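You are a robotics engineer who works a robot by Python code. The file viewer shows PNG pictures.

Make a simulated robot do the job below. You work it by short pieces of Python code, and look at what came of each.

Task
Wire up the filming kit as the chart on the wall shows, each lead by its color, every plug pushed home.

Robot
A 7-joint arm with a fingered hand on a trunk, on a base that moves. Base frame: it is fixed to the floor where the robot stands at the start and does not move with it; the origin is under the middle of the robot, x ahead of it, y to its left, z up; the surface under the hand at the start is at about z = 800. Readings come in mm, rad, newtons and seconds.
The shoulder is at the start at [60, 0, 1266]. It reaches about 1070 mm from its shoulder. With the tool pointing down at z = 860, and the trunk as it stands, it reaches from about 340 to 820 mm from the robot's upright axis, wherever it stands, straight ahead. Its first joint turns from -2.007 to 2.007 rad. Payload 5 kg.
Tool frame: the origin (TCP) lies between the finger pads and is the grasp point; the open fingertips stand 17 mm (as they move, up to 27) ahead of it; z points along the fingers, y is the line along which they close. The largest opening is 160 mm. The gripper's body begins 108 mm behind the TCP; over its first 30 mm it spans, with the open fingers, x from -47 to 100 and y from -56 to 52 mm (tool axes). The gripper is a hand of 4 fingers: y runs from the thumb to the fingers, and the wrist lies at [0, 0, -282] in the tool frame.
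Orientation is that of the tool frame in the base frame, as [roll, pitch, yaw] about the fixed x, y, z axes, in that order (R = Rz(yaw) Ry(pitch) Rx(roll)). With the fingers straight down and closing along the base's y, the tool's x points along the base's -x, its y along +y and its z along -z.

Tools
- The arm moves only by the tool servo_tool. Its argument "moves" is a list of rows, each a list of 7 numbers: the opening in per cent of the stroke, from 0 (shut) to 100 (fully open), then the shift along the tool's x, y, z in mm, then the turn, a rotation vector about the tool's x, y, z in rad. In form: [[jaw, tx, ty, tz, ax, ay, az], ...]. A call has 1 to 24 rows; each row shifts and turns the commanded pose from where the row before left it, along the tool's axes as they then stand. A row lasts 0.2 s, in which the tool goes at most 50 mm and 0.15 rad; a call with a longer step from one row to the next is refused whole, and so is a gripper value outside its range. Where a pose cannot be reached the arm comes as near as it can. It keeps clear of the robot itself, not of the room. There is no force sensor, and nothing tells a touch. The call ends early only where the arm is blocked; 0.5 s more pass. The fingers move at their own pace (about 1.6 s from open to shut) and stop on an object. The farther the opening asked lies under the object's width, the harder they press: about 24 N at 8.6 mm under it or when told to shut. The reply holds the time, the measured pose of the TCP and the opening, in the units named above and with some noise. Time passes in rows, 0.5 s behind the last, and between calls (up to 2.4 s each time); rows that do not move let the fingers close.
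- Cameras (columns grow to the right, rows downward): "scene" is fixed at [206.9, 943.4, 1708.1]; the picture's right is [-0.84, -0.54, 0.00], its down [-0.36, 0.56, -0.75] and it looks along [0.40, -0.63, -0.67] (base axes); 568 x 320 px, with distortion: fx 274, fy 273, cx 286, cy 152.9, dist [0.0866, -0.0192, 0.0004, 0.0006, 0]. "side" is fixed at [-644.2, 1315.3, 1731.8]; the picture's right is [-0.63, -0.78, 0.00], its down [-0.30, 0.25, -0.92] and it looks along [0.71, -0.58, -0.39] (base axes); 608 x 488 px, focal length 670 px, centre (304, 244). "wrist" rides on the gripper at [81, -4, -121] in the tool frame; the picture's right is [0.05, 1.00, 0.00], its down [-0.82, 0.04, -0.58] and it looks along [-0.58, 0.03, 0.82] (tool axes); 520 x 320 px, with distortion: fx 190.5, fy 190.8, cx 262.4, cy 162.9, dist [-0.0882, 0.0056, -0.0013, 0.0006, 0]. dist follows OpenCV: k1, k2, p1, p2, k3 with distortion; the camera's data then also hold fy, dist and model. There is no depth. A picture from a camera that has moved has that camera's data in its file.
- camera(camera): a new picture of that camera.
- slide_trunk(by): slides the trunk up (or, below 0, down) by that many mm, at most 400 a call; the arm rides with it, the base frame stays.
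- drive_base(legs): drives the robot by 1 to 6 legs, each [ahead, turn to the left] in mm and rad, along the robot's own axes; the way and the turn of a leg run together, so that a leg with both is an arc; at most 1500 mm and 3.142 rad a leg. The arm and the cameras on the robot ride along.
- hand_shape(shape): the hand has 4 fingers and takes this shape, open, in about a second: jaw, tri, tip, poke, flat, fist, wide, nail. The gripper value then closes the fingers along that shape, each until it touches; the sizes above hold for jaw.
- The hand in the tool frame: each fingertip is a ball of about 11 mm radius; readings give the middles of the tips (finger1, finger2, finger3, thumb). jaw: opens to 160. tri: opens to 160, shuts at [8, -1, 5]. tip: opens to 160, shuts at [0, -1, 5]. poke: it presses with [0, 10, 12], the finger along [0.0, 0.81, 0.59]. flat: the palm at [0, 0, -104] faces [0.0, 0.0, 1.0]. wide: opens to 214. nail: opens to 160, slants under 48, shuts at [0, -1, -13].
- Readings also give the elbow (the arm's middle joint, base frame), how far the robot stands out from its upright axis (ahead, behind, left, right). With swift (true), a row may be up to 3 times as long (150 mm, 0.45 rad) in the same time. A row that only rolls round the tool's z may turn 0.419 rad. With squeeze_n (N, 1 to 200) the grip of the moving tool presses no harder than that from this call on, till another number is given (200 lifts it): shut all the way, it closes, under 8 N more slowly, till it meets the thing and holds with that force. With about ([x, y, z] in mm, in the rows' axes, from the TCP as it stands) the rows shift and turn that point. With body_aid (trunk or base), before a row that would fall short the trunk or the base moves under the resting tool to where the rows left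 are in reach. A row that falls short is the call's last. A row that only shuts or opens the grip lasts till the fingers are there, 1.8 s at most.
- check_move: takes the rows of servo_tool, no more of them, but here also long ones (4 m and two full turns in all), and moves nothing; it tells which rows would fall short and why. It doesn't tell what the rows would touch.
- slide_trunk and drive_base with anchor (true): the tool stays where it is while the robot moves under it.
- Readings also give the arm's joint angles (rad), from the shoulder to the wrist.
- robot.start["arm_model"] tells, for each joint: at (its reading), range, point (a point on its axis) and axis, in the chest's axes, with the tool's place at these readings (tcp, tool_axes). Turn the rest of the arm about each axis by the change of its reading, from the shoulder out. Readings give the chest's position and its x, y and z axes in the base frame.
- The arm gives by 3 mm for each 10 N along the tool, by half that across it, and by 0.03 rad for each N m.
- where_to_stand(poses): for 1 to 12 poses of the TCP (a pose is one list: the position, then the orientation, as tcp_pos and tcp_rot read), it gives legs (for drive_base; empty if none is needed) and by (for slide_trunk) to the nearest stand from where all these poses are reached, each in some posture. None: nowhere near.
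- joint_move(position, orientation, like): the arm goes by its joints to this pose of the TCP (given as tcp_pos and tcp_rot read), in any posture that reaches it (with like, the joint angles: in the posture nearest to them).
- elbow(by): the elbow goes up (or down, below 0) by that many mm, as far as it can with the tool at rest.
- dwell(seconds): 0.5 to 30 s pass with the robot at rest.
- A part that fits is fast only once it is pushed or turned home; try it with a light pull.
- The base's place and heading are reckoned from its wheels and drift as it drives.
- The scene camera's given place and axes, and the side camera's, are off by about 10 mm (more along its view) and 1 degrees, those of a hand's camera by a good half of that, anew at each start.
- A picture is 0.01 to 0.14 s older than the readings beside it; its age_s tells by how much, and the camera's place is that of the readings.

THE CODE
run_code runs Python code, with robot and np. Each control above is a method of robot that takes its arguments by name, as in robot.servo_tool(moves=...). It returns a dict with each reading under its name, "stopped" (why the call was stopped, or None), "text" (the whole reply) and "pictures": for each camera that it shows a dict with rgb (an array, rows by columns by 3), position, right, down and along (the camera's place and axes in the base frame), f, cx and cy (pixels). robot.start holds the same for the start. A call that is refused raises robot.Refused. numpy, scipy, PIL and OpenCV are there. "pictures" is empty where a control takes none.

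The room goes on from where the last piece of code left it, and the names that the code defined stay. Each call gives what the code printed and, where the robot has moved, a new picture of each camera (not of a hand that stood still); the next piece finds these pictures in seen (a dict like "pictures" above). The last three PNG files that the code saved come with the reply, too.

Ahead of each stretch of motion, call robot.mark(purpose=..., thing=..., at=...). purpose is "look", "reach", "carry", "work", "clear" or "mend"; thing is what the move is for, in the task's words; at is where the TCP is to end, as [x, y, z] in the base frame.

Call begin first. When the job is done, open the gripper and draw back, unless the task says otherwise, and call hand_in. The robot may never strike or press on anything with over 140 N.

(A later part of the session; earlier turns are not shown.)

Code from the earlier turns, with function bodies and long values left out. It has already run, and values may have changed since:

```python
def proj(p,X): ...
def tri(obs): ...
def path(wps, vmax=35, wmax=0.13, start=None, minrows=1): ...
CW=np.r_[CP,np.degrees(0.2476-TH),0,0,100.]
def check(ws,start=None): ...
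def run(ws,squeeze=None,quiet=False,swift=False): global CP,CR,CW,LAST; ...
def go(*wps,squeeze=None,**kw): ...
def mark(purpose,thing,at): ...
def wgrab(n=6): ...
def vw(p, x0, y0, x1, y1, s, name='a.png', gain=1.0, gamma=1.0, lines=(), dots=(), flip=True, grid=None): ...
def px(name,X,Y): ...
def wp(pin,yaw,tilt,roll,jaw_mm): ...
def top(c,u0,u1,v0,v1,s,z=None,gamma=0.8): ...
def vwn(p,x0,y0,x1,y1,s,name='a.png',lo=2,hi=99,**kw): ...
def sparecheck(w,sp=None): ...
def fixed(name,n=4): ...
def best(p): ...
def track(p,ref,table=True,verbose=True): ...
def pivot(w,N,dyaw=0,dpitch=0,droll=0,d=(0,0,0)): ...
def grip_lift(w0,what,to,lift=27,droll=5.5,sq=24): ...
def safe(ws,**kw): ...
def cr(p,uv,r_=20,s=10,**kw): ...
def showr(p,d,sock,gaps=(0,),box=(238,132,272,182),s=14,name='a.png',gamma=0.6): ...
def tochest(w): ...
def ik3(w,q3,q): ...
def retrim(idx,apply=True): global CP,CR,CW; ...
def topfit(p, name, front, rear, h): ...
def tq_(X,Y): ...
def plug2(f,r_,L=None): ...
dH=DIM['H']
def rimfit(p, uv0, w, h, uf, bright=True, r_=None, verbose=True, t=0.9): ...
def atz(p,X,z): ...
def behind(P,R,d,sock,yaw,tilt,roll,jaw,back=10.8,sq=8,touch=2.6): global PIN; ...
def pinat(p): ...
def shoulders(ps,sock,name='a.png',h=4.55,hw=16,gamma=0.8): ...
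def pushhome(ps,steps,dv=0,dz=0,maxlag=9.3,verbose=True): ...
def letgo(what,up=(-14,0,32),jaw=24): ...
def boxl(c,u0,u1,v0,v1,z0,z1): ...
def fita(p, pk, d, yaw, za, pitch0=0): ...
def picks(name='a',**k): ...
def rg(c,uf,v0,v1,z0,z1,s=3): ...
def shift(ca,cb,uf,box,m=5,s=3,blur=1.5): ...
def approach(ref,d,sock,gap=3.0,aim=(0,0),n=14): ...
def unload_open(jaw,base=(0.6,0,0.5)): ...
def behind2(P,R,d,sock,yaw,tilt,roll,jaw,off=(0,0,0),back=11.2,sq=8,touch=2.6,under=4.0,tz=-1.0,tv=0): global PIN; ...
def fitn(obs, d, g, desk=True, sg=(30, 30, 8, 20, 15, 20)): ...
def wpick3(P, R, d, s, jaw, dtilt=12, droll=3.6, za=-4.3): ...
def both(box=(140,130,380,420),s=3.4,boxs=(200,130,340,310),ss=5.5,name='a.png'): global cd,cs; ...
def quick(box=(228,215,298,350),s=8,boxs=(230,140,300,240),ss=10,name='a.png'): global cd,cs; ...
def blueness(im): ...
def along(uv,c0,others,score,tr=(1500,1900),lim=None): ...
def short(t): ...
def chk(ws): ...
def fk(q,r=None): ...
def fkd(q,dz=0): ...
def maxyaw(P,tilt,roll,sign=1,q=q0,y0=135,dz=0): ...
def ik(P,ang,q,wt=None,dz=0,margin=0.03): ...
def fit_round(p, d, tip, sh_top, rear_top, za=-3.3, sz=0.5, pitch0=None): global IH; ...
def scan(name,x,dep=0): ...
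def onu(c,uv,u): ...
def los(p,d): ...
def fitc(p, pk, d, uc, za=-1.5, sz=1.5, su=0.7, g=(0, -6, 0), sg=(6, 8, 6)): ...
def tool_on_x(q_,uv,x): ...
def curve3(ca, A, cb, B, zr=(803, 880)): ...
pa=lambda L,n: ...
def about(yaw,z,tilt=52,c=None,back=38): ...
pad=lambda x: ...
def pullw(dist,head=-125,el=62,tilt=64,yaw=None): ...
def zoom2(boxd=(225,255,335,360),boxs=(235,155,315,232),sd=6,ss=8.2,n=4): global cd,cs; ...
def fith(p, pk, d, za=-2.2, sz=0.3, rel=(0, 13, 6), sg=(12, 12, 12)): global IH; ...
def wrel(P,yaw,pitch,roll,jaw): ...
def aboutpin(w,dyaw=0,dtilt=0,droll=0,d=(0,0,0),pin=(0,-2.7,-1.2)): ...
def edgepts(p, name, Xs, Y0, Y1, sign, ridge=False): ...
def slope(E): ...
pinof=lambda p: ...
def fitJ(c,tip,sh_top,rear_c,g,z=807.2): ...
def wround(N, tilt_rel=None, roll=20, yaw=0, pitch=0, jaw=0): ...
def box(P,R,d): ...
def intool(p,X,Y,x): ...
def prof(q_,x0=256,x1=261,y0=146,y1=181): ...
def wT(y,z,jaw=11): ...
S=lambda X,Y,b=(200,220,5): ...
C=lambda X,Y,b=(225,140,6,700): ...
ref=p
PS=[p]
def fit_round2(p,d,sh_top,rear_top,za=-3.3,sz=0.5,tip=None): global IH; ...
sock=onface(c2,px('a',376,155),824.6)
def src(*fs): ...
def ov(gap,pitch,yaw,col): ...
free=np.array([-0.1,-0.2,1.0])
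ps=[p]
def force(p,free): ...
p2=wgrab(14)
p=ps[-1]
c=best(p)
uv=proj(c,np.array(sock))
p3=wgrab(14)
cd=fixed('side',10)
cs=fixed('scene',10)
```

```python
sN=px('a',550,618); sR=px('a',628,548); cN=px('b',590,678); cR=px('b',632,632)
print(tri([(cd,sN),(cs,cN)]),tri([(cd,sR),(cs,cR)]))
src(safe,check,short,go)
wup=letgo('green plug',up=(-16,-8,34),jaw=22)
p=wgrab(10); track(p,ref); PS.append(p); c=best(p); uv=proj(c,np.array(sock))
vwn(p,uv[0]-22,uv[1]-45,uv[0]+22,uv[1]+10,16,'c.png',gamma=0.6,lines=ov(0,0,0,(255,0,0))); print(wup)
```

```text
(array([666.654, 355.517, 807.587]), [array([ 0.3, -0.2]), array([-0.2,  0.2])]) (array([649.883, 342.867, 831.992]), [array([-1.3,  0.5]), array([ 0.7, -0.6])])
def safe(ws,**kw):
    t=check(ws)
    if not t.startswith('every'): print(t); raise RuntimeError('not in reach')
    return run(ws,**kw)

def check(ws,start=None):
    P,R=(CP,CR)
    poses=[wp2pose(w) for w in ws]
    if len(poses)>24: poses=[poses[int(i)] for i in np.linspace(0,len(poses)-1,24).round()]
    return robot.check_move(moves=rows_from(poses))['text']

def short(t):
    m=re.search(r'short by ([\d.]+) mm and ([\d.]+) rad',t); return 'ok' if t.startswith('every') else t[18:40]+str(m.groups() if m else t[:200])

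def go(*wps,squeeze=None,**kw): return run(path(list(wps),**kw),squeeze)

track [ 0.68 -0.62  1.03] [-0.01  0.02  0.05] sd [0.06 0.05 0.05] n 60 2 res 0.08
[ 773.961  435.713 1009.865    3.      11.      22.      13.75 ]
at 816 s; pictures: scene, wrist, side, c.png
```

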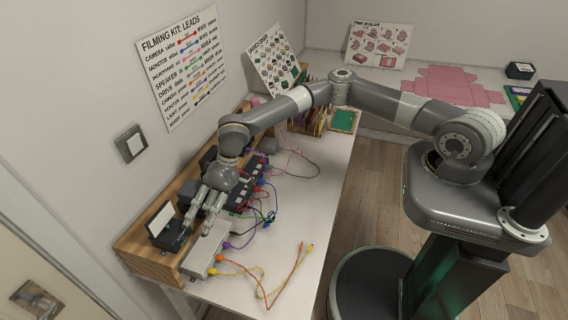

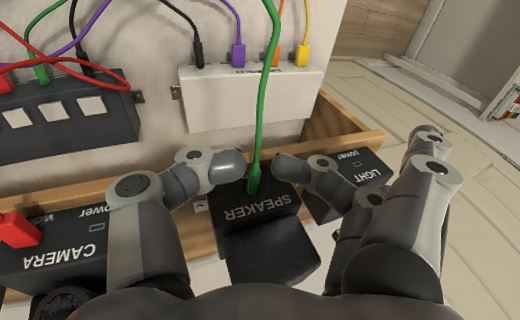

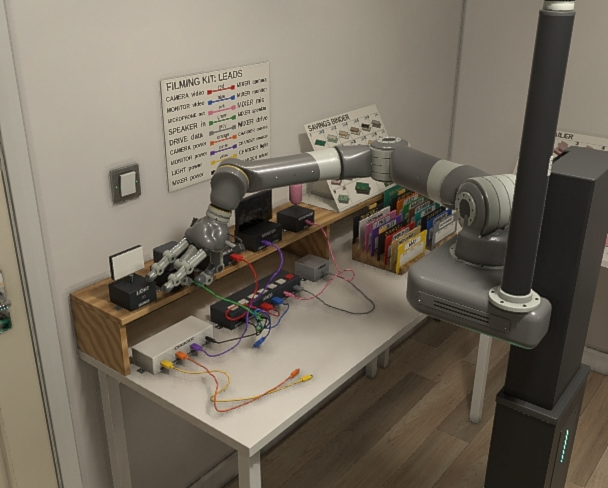

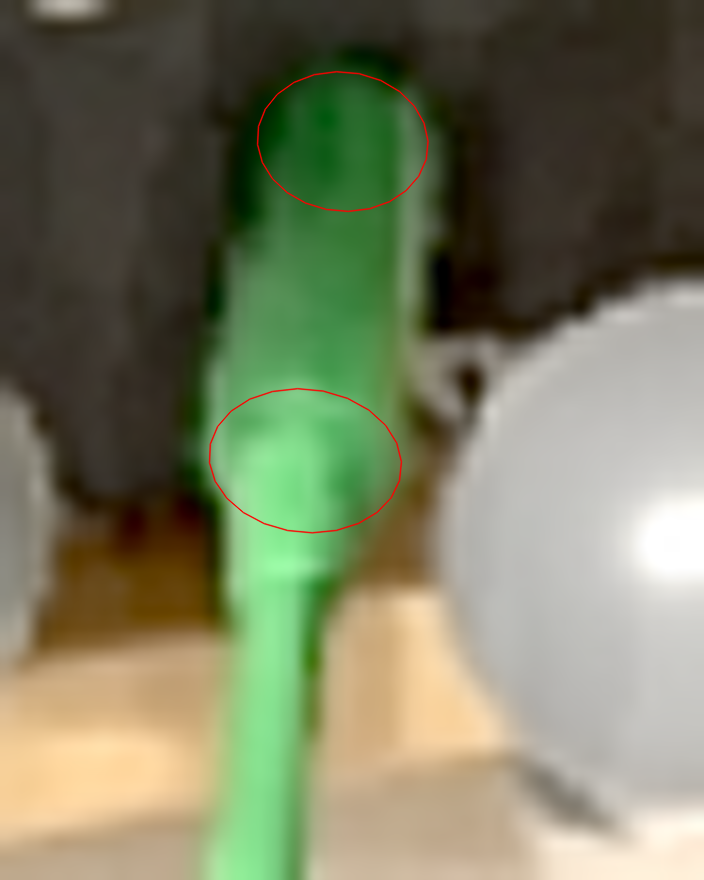

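```python
w=np.array([635,345,950,15,18,6,22/1.6])
ws=path([wup,[715,400,1012,6,13,16,22/1.6],w],vmax=35)
print(short(check(ws)))
mark('reach','blue plug',w); run(ws,quiet=True)
p=wgrab(12); pk1=p
cd=fixed('side',8); cs=fixed('scene',8)
vw(p,130,0,400,200,4.5,'a.png',gamma=0.8);
vw(cd,215,285,315,365,10,'b.png',flip=False,gamma=0.75);
```

```text
ok
at 819 s; pictures: scene, wrist, side, a.png, b.png
```

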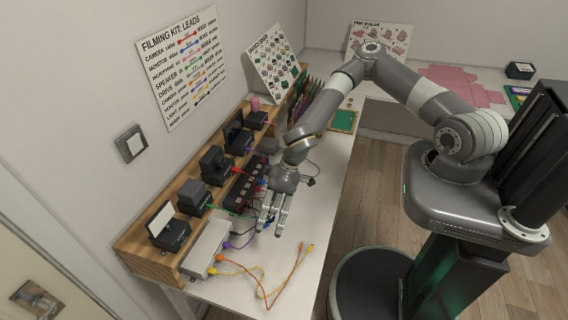

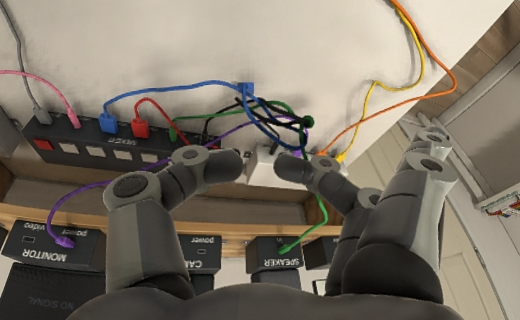

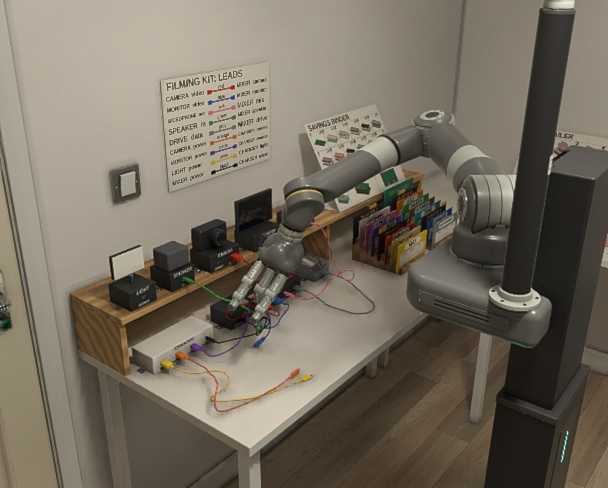

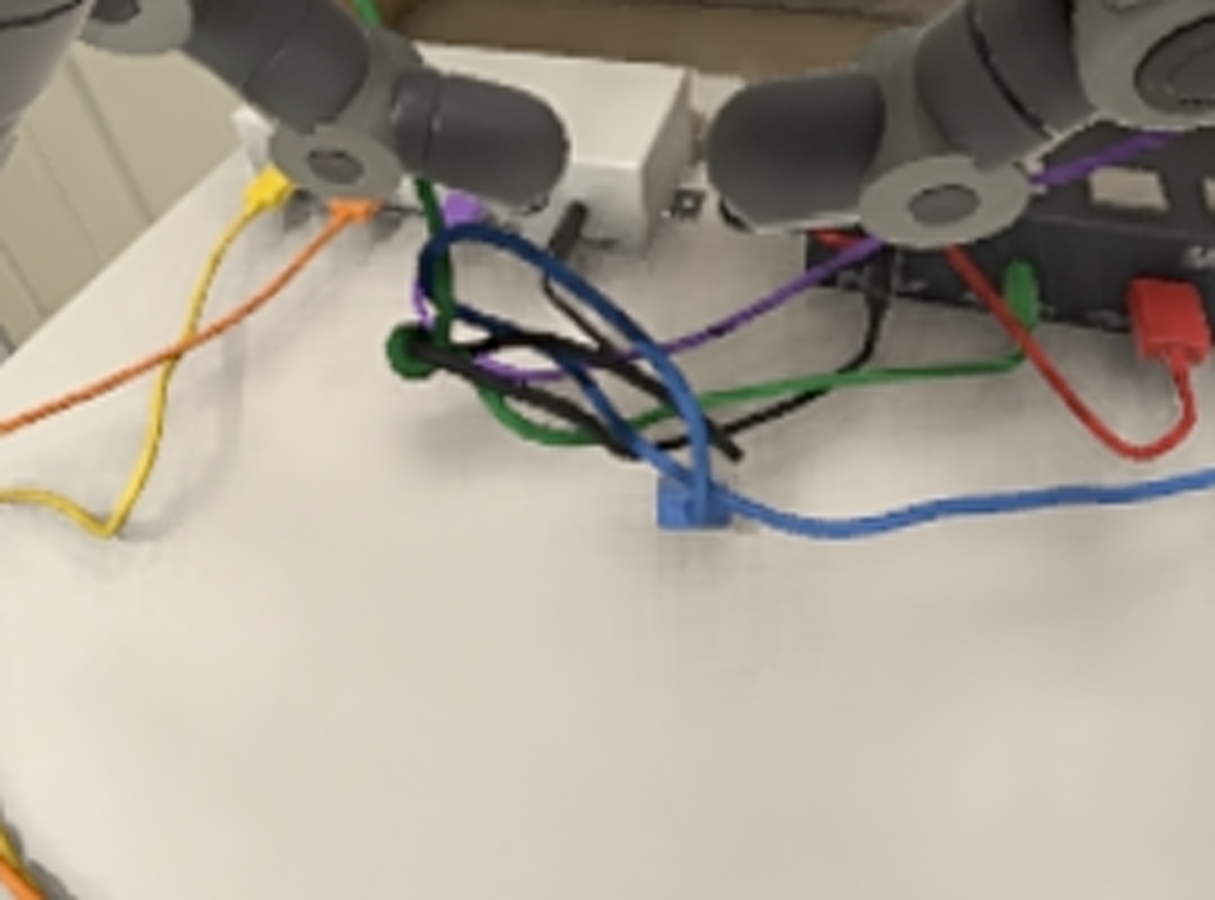

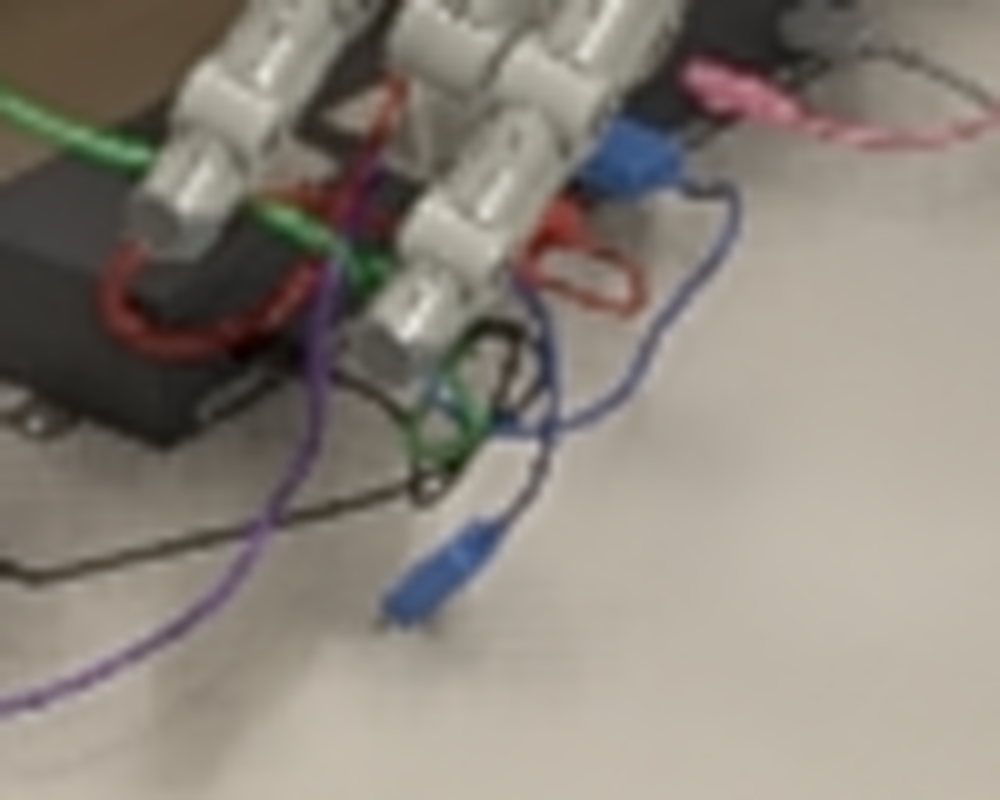

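```python
cw=best(pk1)
def sp(X,Y): return np.array([185+(X+0.5)/8-0.5,270+(Y+0.5)/8-0.5])
def cp(X,Y): return np.array([205+(X+0.5)/10-0.5,160+(Y+0.5)/10-0.5])
Wb=[(1215,478),(1100,495),(950,505),(840,530),(770,520),(700,485),(640,445),(600,405),(570,360),(520,328),(460,312),(435,295),(428,265),(445,238),(480,232),(540,260),(620,320),(680,385),(700,440),(700,490)]
Sb=[(790,268),(825,275),(825,310),(770,380),(735,440),(700,462),(650,462),(610,445),(590,420),(575,385),(560,350),(565,325),(590,315),(630,325),(665,355),(683,410),(682,470),(665,515),(640,540)]
A=[px('a',*q) for q in Wb]
B1=curve3(cw,A[:13],cd,[sp(*q) for q in Sb[:12]],zr=(803,930))
B2=curve3(cw,A[13:],cd,[sp(*q) for q in Sb[10:]],zr=(803,940))
BL=np.vstack([B1,B2]); print(BL.round(0)); L=np.r_[0,np.cumsum(np.linalg.norm(np.diff(BL[:,:3],axis=0),axis=1))]; print(L.round(0))
q=proj(cs,BL[:,:3]); print(((q-[205,160]+0.5)*10).round(0))
vw(pk1,215,75,330,160,10,'c.png',gamma=0.6);
```

```text
[[684. 204. 841.   0.]
 [699. 222. 804.   0.]
 [635. 278. 878.   0.]
 [600. 300. 917.   1.]
 [610. 313. 898.   0.]
 [634. 333. 866.   0.]
 [636. 348. 874.   0.]
 [639. 358. 882.   0.]
 [641. 365. 894.   0.]
 [637. 374. 906.   0.]
 [630. 383. 916.   0.]
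 [628. 387. 922.   0.]
 [630. 388. 928.   0.]
 [634. 385. 934.   0.]
 [635. 377. 936.   0.]
 [635. 365. 931.   0.]
 [634. 348. 918.   0.]
 [634. 336. 902.   0.]
 [632. 332. 886.   0.]
 [632. 332. 867.   0.]]
[  0.  44. 158. 214. 240. 284. 301. 315. 329. 345. 360. 367. 374. 381. 389. 403. 423. 444. 460. 479.]
[[685. 315.]
 [637. 397.]
 [736. 425.]
 [805. 429.]
 [766. 482.]
 [686. 561.]
 [666. 580.]
 [647. 588.]
 [633. 582.]
 [634. 584.]
 [642. 595.]
 [642. 595.]
 [634. 585.]
 [628. 565.]
 [632. 542.]
 [647. 522.]
 [667. 507.]
 [681. 509.]
 [691. 527.]
 [693. 559.]]
at 819 s; pictures: c.png
```

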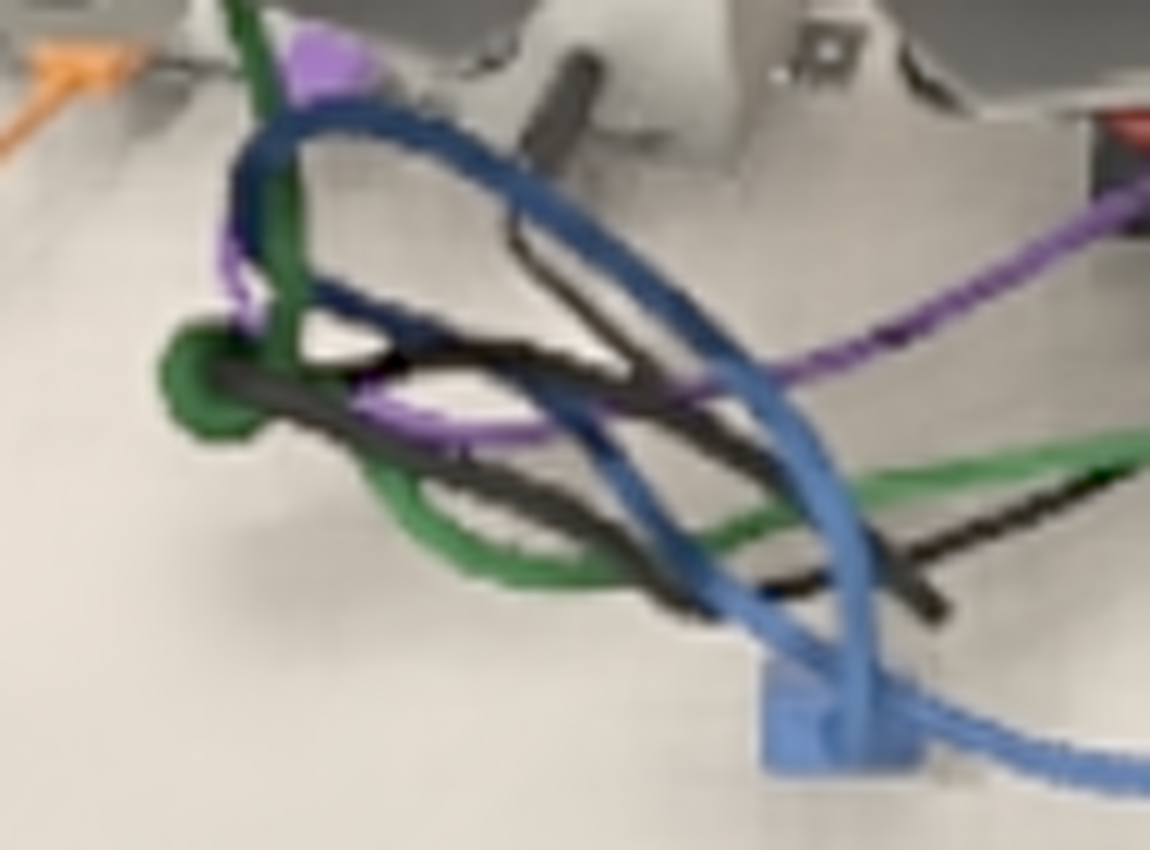

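```python
PIN=np.array([0,-1.3,-6.]); 
w1=wp([634,338,952],78,30,4.5,22)
ws=path([(CW+w1)/2+[0,0,10,0,0,0,0],w1],wmax=0.14)
print(short(check(ws)),w1.round(1),sparecheck(w1))
mark('reach','blue lead',wp([634,352,921],78,30,4.5,22)); run(ws,quiet=True)
p=wgrab(12); pk2=p; c2=best(p)
vw(p,190,40,340,190,7,'a.png',gamma=0.7,lines=[(proj(c2,BL[5:,:3]),(255,255,0))],dots=[(proj(c2,BL[5:,:3]),(255,0,0))]);
```

```text
ok [633.  341.3 946.9  78.   30.    4.5  13.8] [array([518. , 384.7, 985.3]), array([506.2, 336. , 952.4])]
at 821 s; pictures: scene, wrist, side, a.png
```

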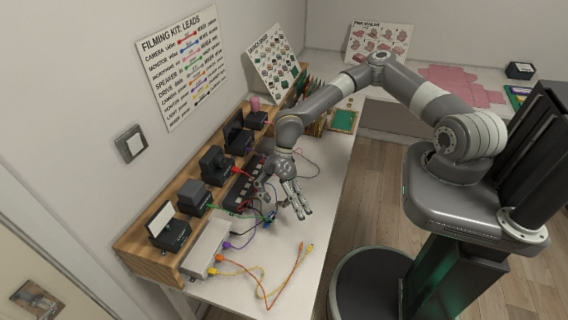

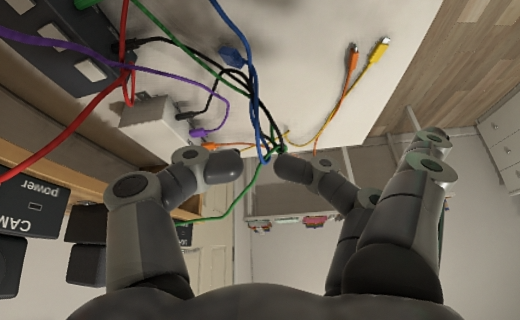

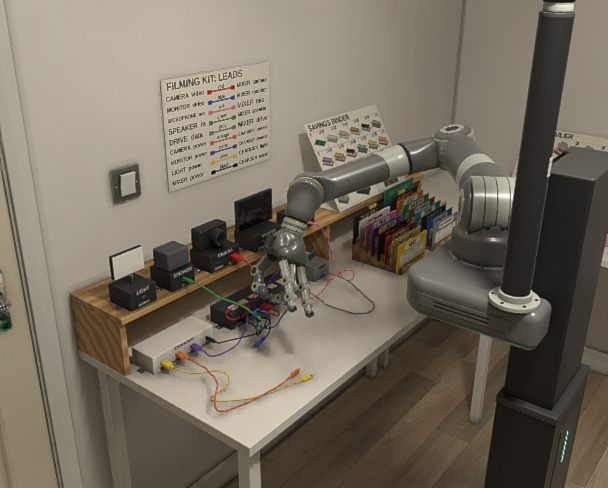

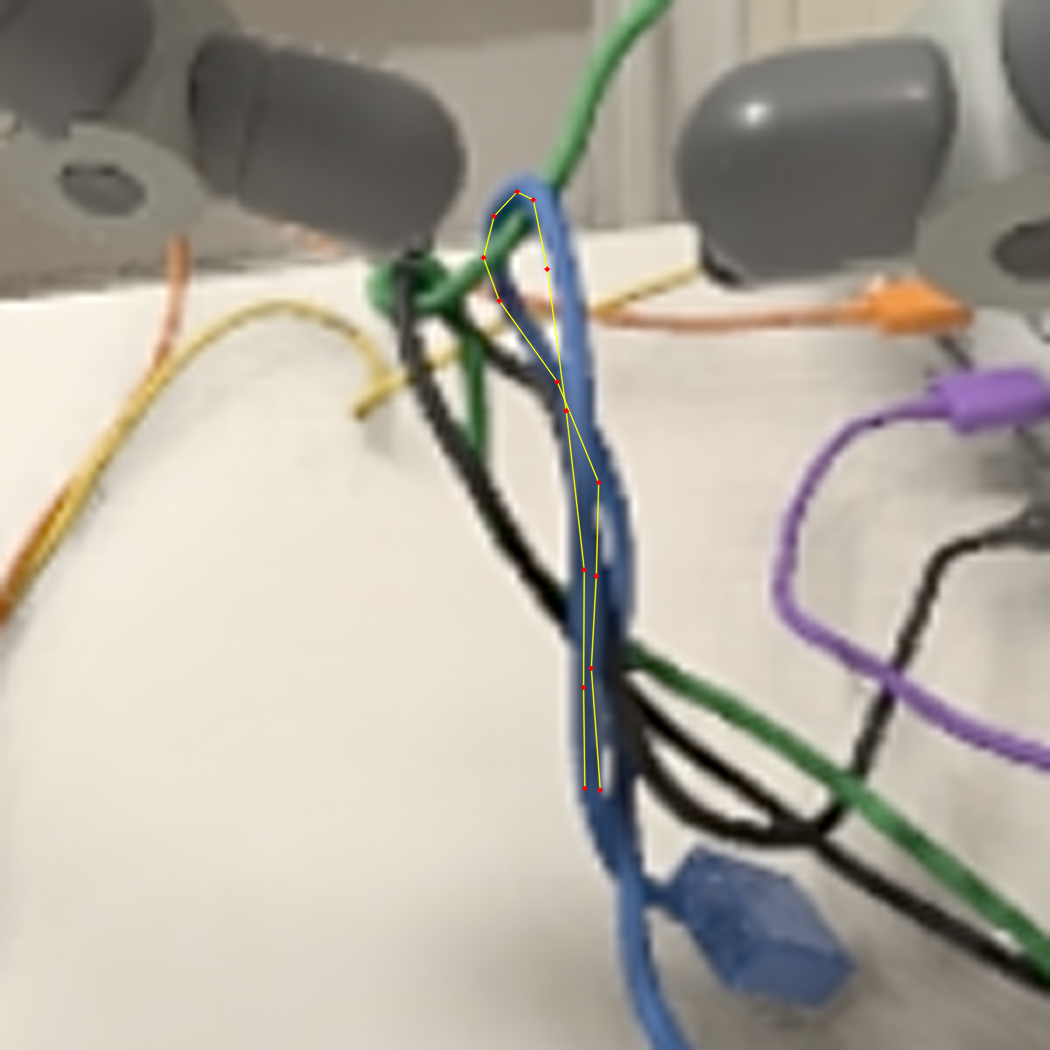

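```python
T2=[(490,230),(505,192),(530,185),(555,210),(570,280),(578,370),(582,460),(582,570),(582,690),(588,790),(615,865),(660,897)]
B2=curve3(cw,A[12:],c2,[px('a',*q) for q in T2],zr=(840,945)); print(B2.round(1))
K2=[(405,260),(410,350),(470,470),(560,610),(630,690),(720,770),(810,835),(920,910),(1050,980)]
print(curve3(cw,[px('c',*q) for q in [(230,380),(400,450),(550,510),(690,600),(800,585),(1000,520)]],c2,[px('a',*q) for q in K2],zr=(803,935)).round(0))
K3=[(450,315),(490,355),(545,390),(590,480),(615,600),(625,720),(670,800),(740,835),(815,830),(860,770),(940,560)]
print(curve3(cw,[px('c',*q) for q in [(330,375),(440,350),(530,360),(640,400),(780,480),(935,605)]],c2,[px('a',*q) for q in K3],zr=(803,935)).round(0))
M2=[(500,280),(545,370),(600,470),(622,540),(620,620),(615,720),(625,850),(635,960),(670,1050)]
print(curve3(cw,A[3:11],c2,[px('a',*q) for q in M2],zr=(803,935)).round(0))
```

```text
[[630.4 388.6 928.    0. ]
 [640.1 389.8 927.    0. ]
 [632.  375.3 938.2   0. ]
 [638.1 366.5 927.2   0.1]
 [636.  349.2 916.    0.1]
 [633.3 336.1 902.5   0.2]
 [632.1 331.8 886.5   0. ]
 [632.7 332.2 866.2   0.1]]
[[616. 385. 918.   0.]
 [617. 370. 913.   0.]
 [623. 359. 900.   0.]
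 [651. 358. 848.   0.]
 [673. 351. 824.   1.]
 [661. 322. 863.   0.]]
[[627. 383. 907.   0.]
 [626. 369. 916.   0.]
 [636. 365. 906.   0.]
 [639. 355. 899.   0.]
 [684. 356. 832.   0.]
 [644. 326. 868.   0.]]
[[636. 299. 857.   0.]
 [635. 316. 856.   0.]
 [637. 334. 861.   0.]
 [640. 349. 868.   0.]
 [643. 360. 876.   0.]
 [642. 366. 892.   0.]
 [635. 373. 908.   0.]
 [632. 385. 913.   0.]]
at 821 s; pictures: none, as the robot has not moved
```

```python
w2=wp([637.5,356.5,921.5],82,30,4.5,18); w3=w2.copy(); w3[6]=0
run(path([w2],vmax=14)+[w3],squeeze=8,quiet=True)
p=wgrab(6); print(p['tips'])
vw(p,200,90,330,200,7,'a.png',gamma=0.7);
```

```text
[[ 29.8 124.2 -14.9]
 [ -0.5   8.3  -9.7]
 [-30.1 120.3 -10.4]
 [  0.5 -12.  -12.5]]
at 823 s; pictures: scene, wrist, side, a.png
```

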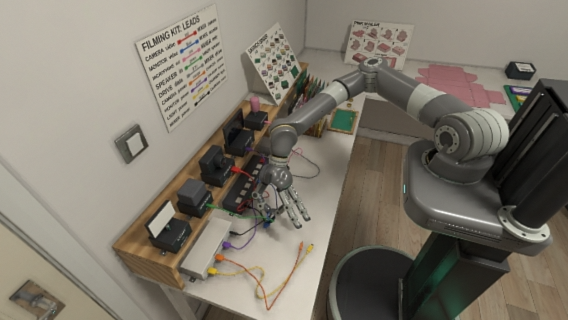

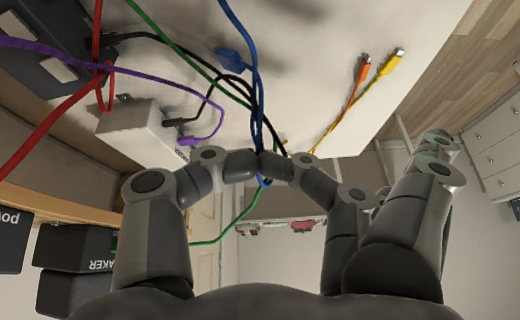

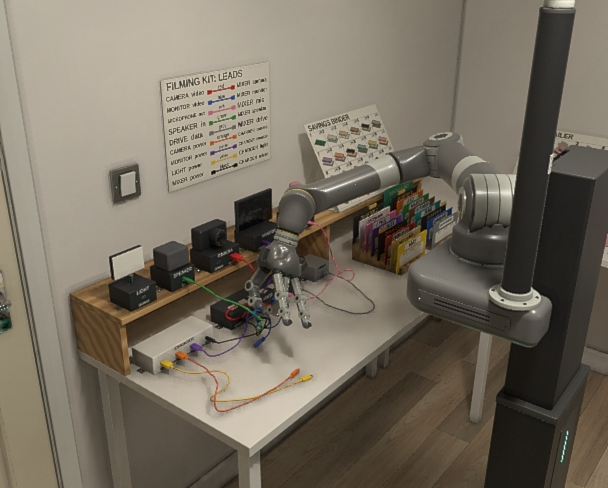

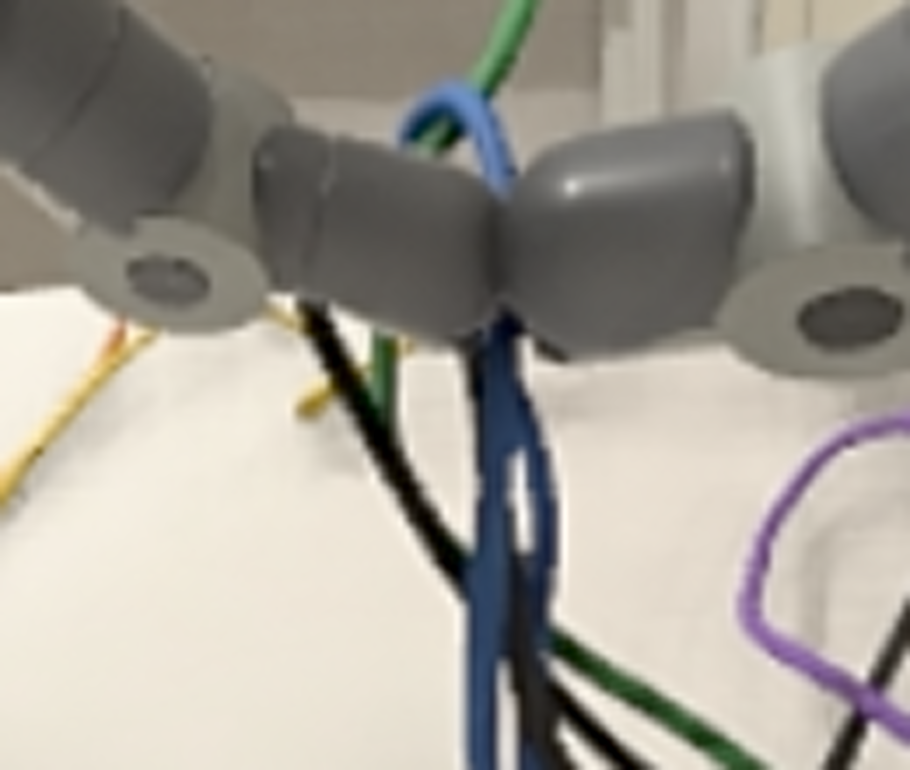

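```python
w4=wp([585,322,926],62,26,4.5,0)
mark('carry','blue lead',wp([545,235,850],52,15,4.5,0))
run(path([w4],vmax=18),quiet=True)
p=wgrab(6); print(p['tips'])
vw(p,170,0,350,200,5,'a.png',gamma=0.7);
quick(box=(215,280,325,375),s=7,boxs=(235,170,310,250),ss=8,name='b.png')
```

```text
[[ 30.2  99.8   3.5]
 [  0.1   8.  -10. ]
 [-30.5 104.9  -0.1]
 [  0.5 -12.  -12.5]]
at 825 s; pictures: scene, wrist, side, a.png, b.png
```

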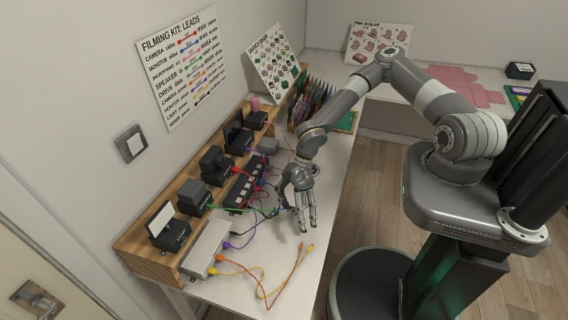

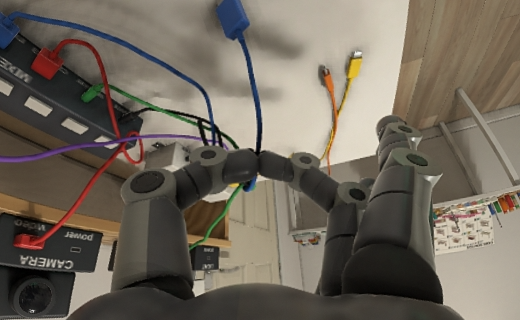

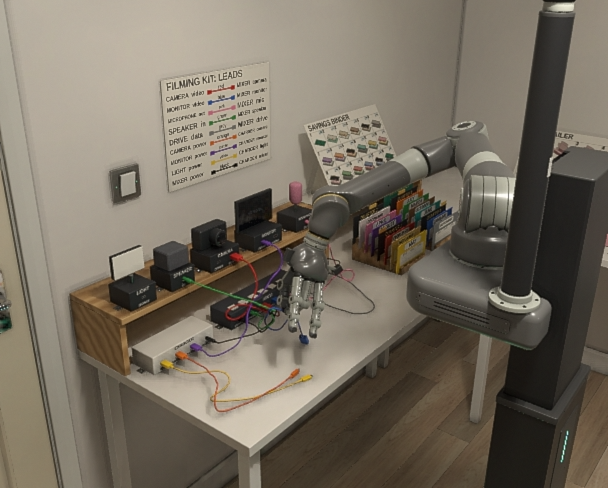

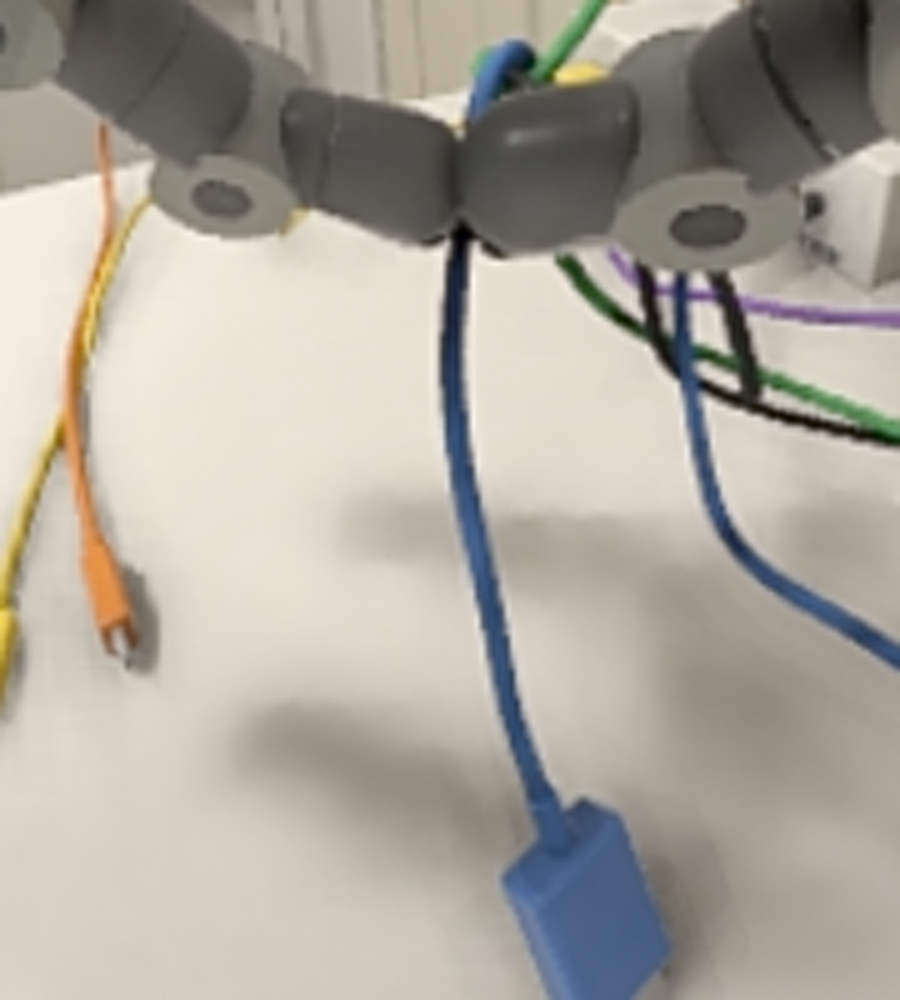

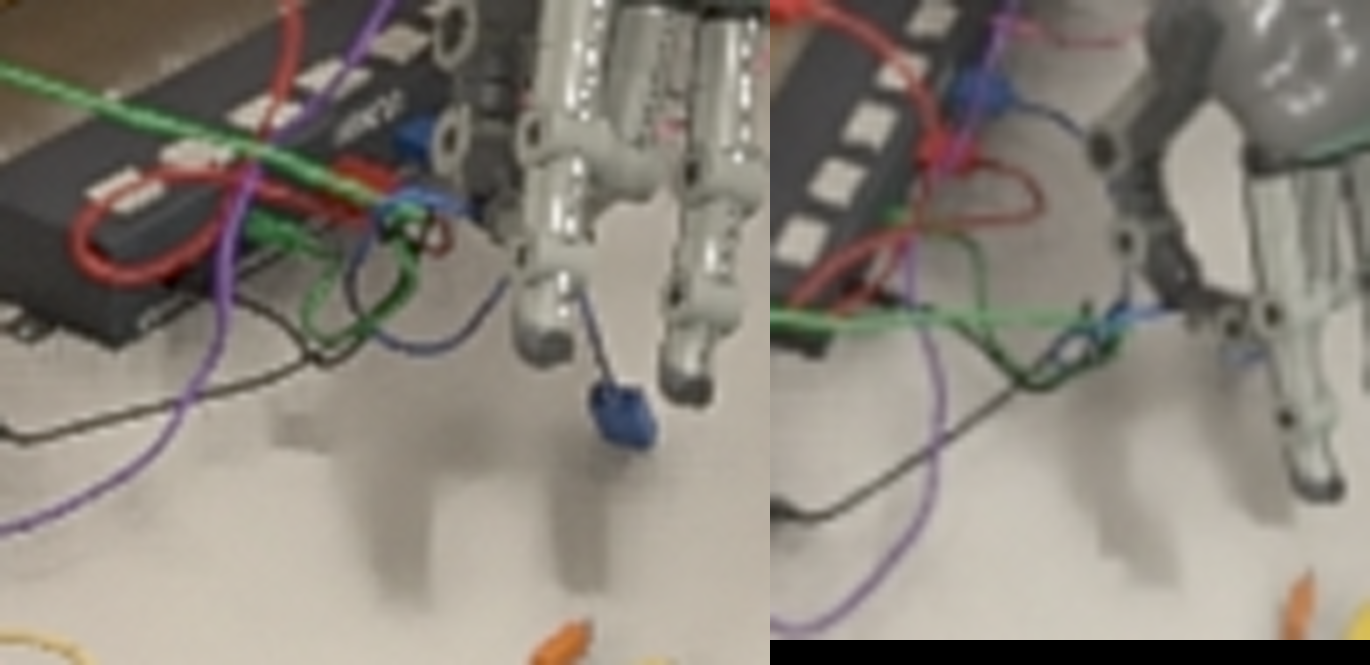

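```python
w5=wp([578,232,912],60,16,4.5,0)
ws=path([w5],vmax=18); print(short(check(ws)))
run(ws,quiet=True)
p=wgrab(6); print(p['tips'],(p['tcp']-p['CP']).round(1))
vw(p,170,0,350,220,4.5,'a.png',gamma=0.7);
quick(box=(215,270,345,375),s=7,boxs=(235,160,315,240),ss=8,name='b.png')
```

```text
ok
[[ 29.6  93.9   4.1]
 [  0.1   8.  -10. ]
 [-29.8 108.8  -1.7]
 [  0.5 -12.  -12.5]] [ 0.8 -1.7  0.8]
at 827 s; pictures: scene, wrist, side, a.png, b.png
```

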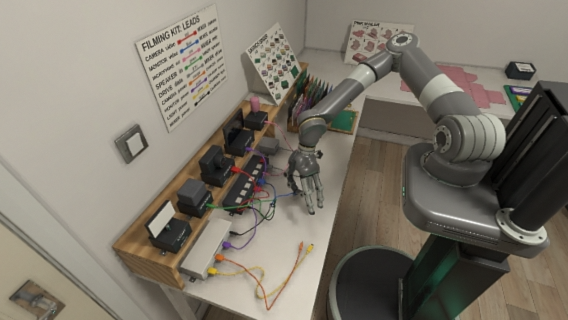

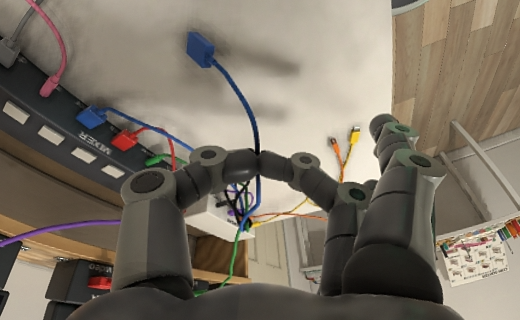

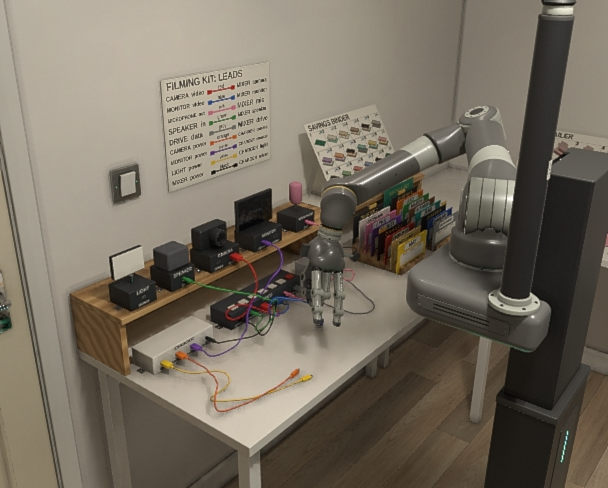

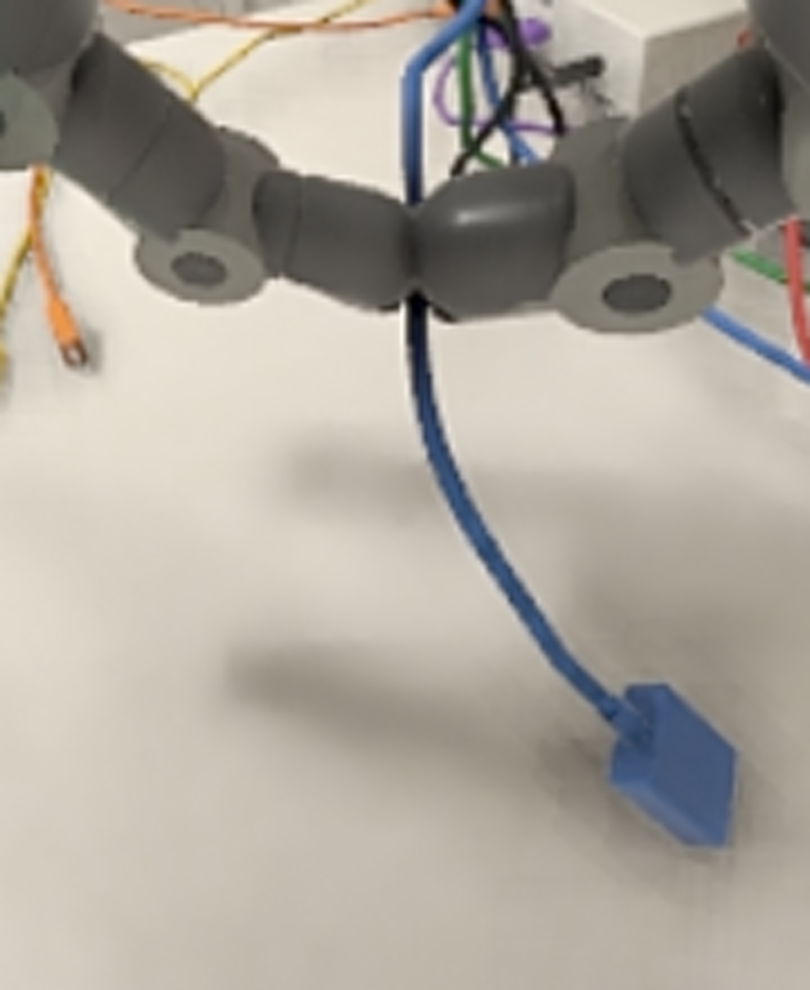

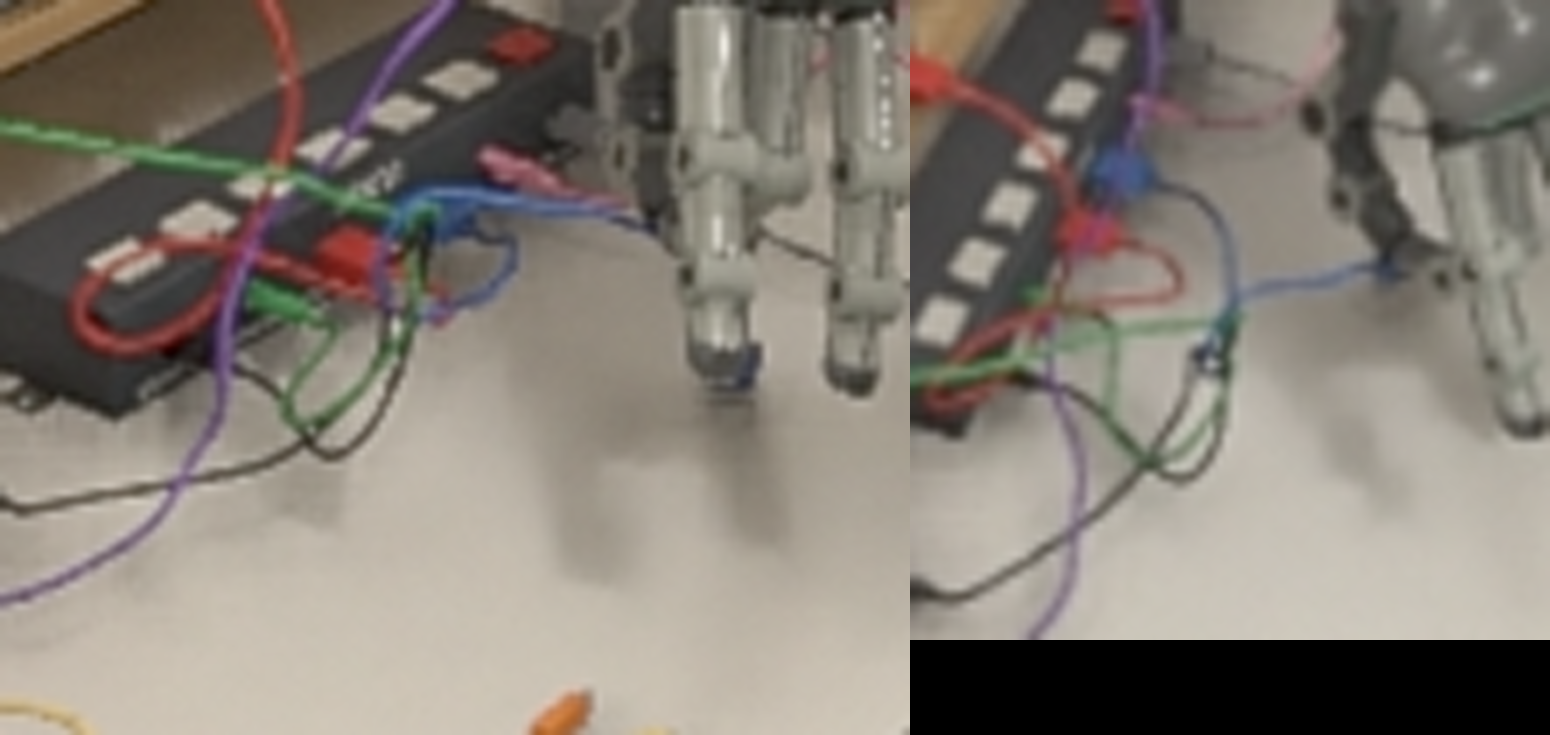

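```python
cw=best(p)
def sp2(X,Y): return np.array([215+(X+0.5)/7-0.5,270+(Y+0.5)/7-0.5])
def cp2(X,Y): return np.array([235+(X-910+0.5)/8-0.5,160+(Y+0.5)/8-0.5])
print('hook',tri([(cd,sp2(400,215)),(cs,cp2(1222,325))]))
print('kink',tri([(cd,sp2(470,192)),(cs,cp2(1240,297)),(cw,px('a',412,70))]))
for a,b in (((515,255),(1215,210)),((440,312),(1232,300)),((380,270),(1205,365))): print('mix',tri([(cd,sp2(*a)),(cs,cp2(*b))]))
print('nose',tri([(cd,sp2(738,385)),(cw,px('a',715,805))]))
vw(p,175,20,235,80,14,'c.png',gamma=0.7); print(dH)
```

```text
hook (array([636.32 , 318.384, 936.258]), [array([ 0.2, -0.1]), array([-0.1,  0.1])])
kink (array([625.707, 292.146, 926.223]), [array([0.2, 4.1]), array([3. , 0.6]), array([-12.1,  12.1])])
mix (array([696.228, 177.986, 839.711]), [array([ 0.4, -0.2]), array([-0.2,  0.2])])
mix (array([662.028, 256.257, 864.101]), [array([ 2.5, -1.3]), array([-1.4,  1.3])])
mix (array([641.941, 324.423, 914.179]), [array([-0.2,  0.1]), array([ 0.1, -0.1])])
nose (array([605.927, 156.399, 804.95 ]), [array([-0.6, -0.3]), array([ 0.9, -1.6])])
[29.1 20.   9.1  7.1 14.   4.5  2.2  0.8]
at 827 s; pictures: c.png
```

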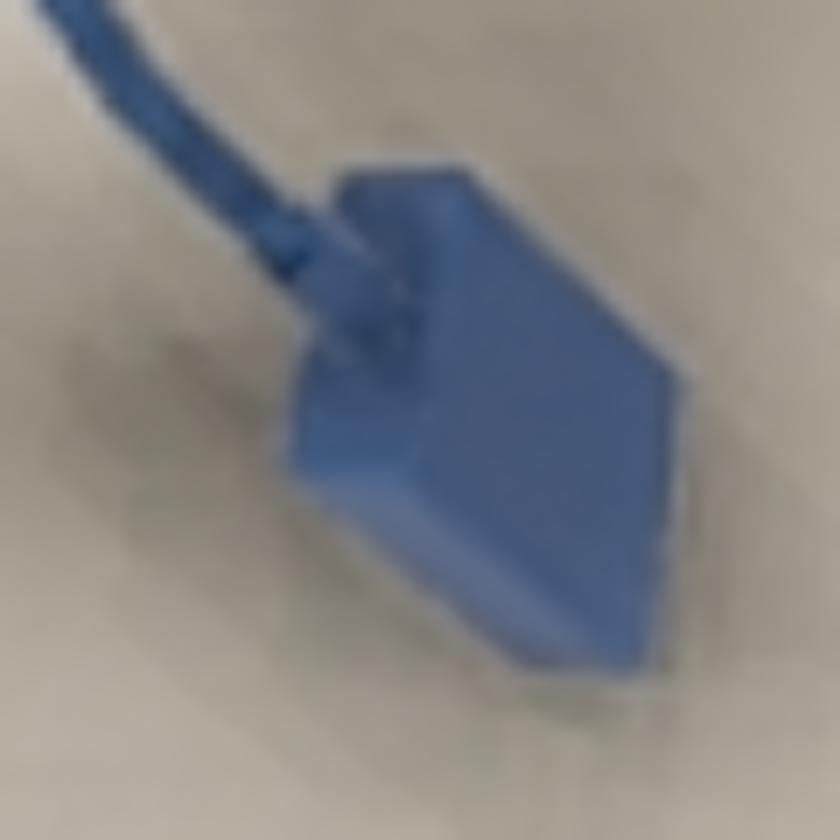

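```python
w6=wp([566,250,858],68,18,-6,0)
ws=path([wp([570,236,885],64,17,0,0),w6],vmax=15); print(short(check(ws)),sparecheck(w6))
run(ws,quiet=True)
p=wgrab(6); print(p['tips'],(p['tcp']-p['CP']).round(1))
vw(p,150,0,330,220,4.5,'a.png',gamma=0.7);
quick(box=(215,270,345,375),s=7,boxs=(235,160,315,240),ss=8,name='b.png')
```

```text
ok [array([475.1, 318.7, 851.6]), array([470.7, 261.5, 829.4])]
[[ 29.6  95.3   4.2]
 [  0.1   8.  -10. ]
 [-29.8 108.8  -1.7]
 [  0.5 -12.  -12.5]] [ 1.3 -0.1  3.7]
at 828 s; pictures: scene, wrist, side, a.png, b.png
```

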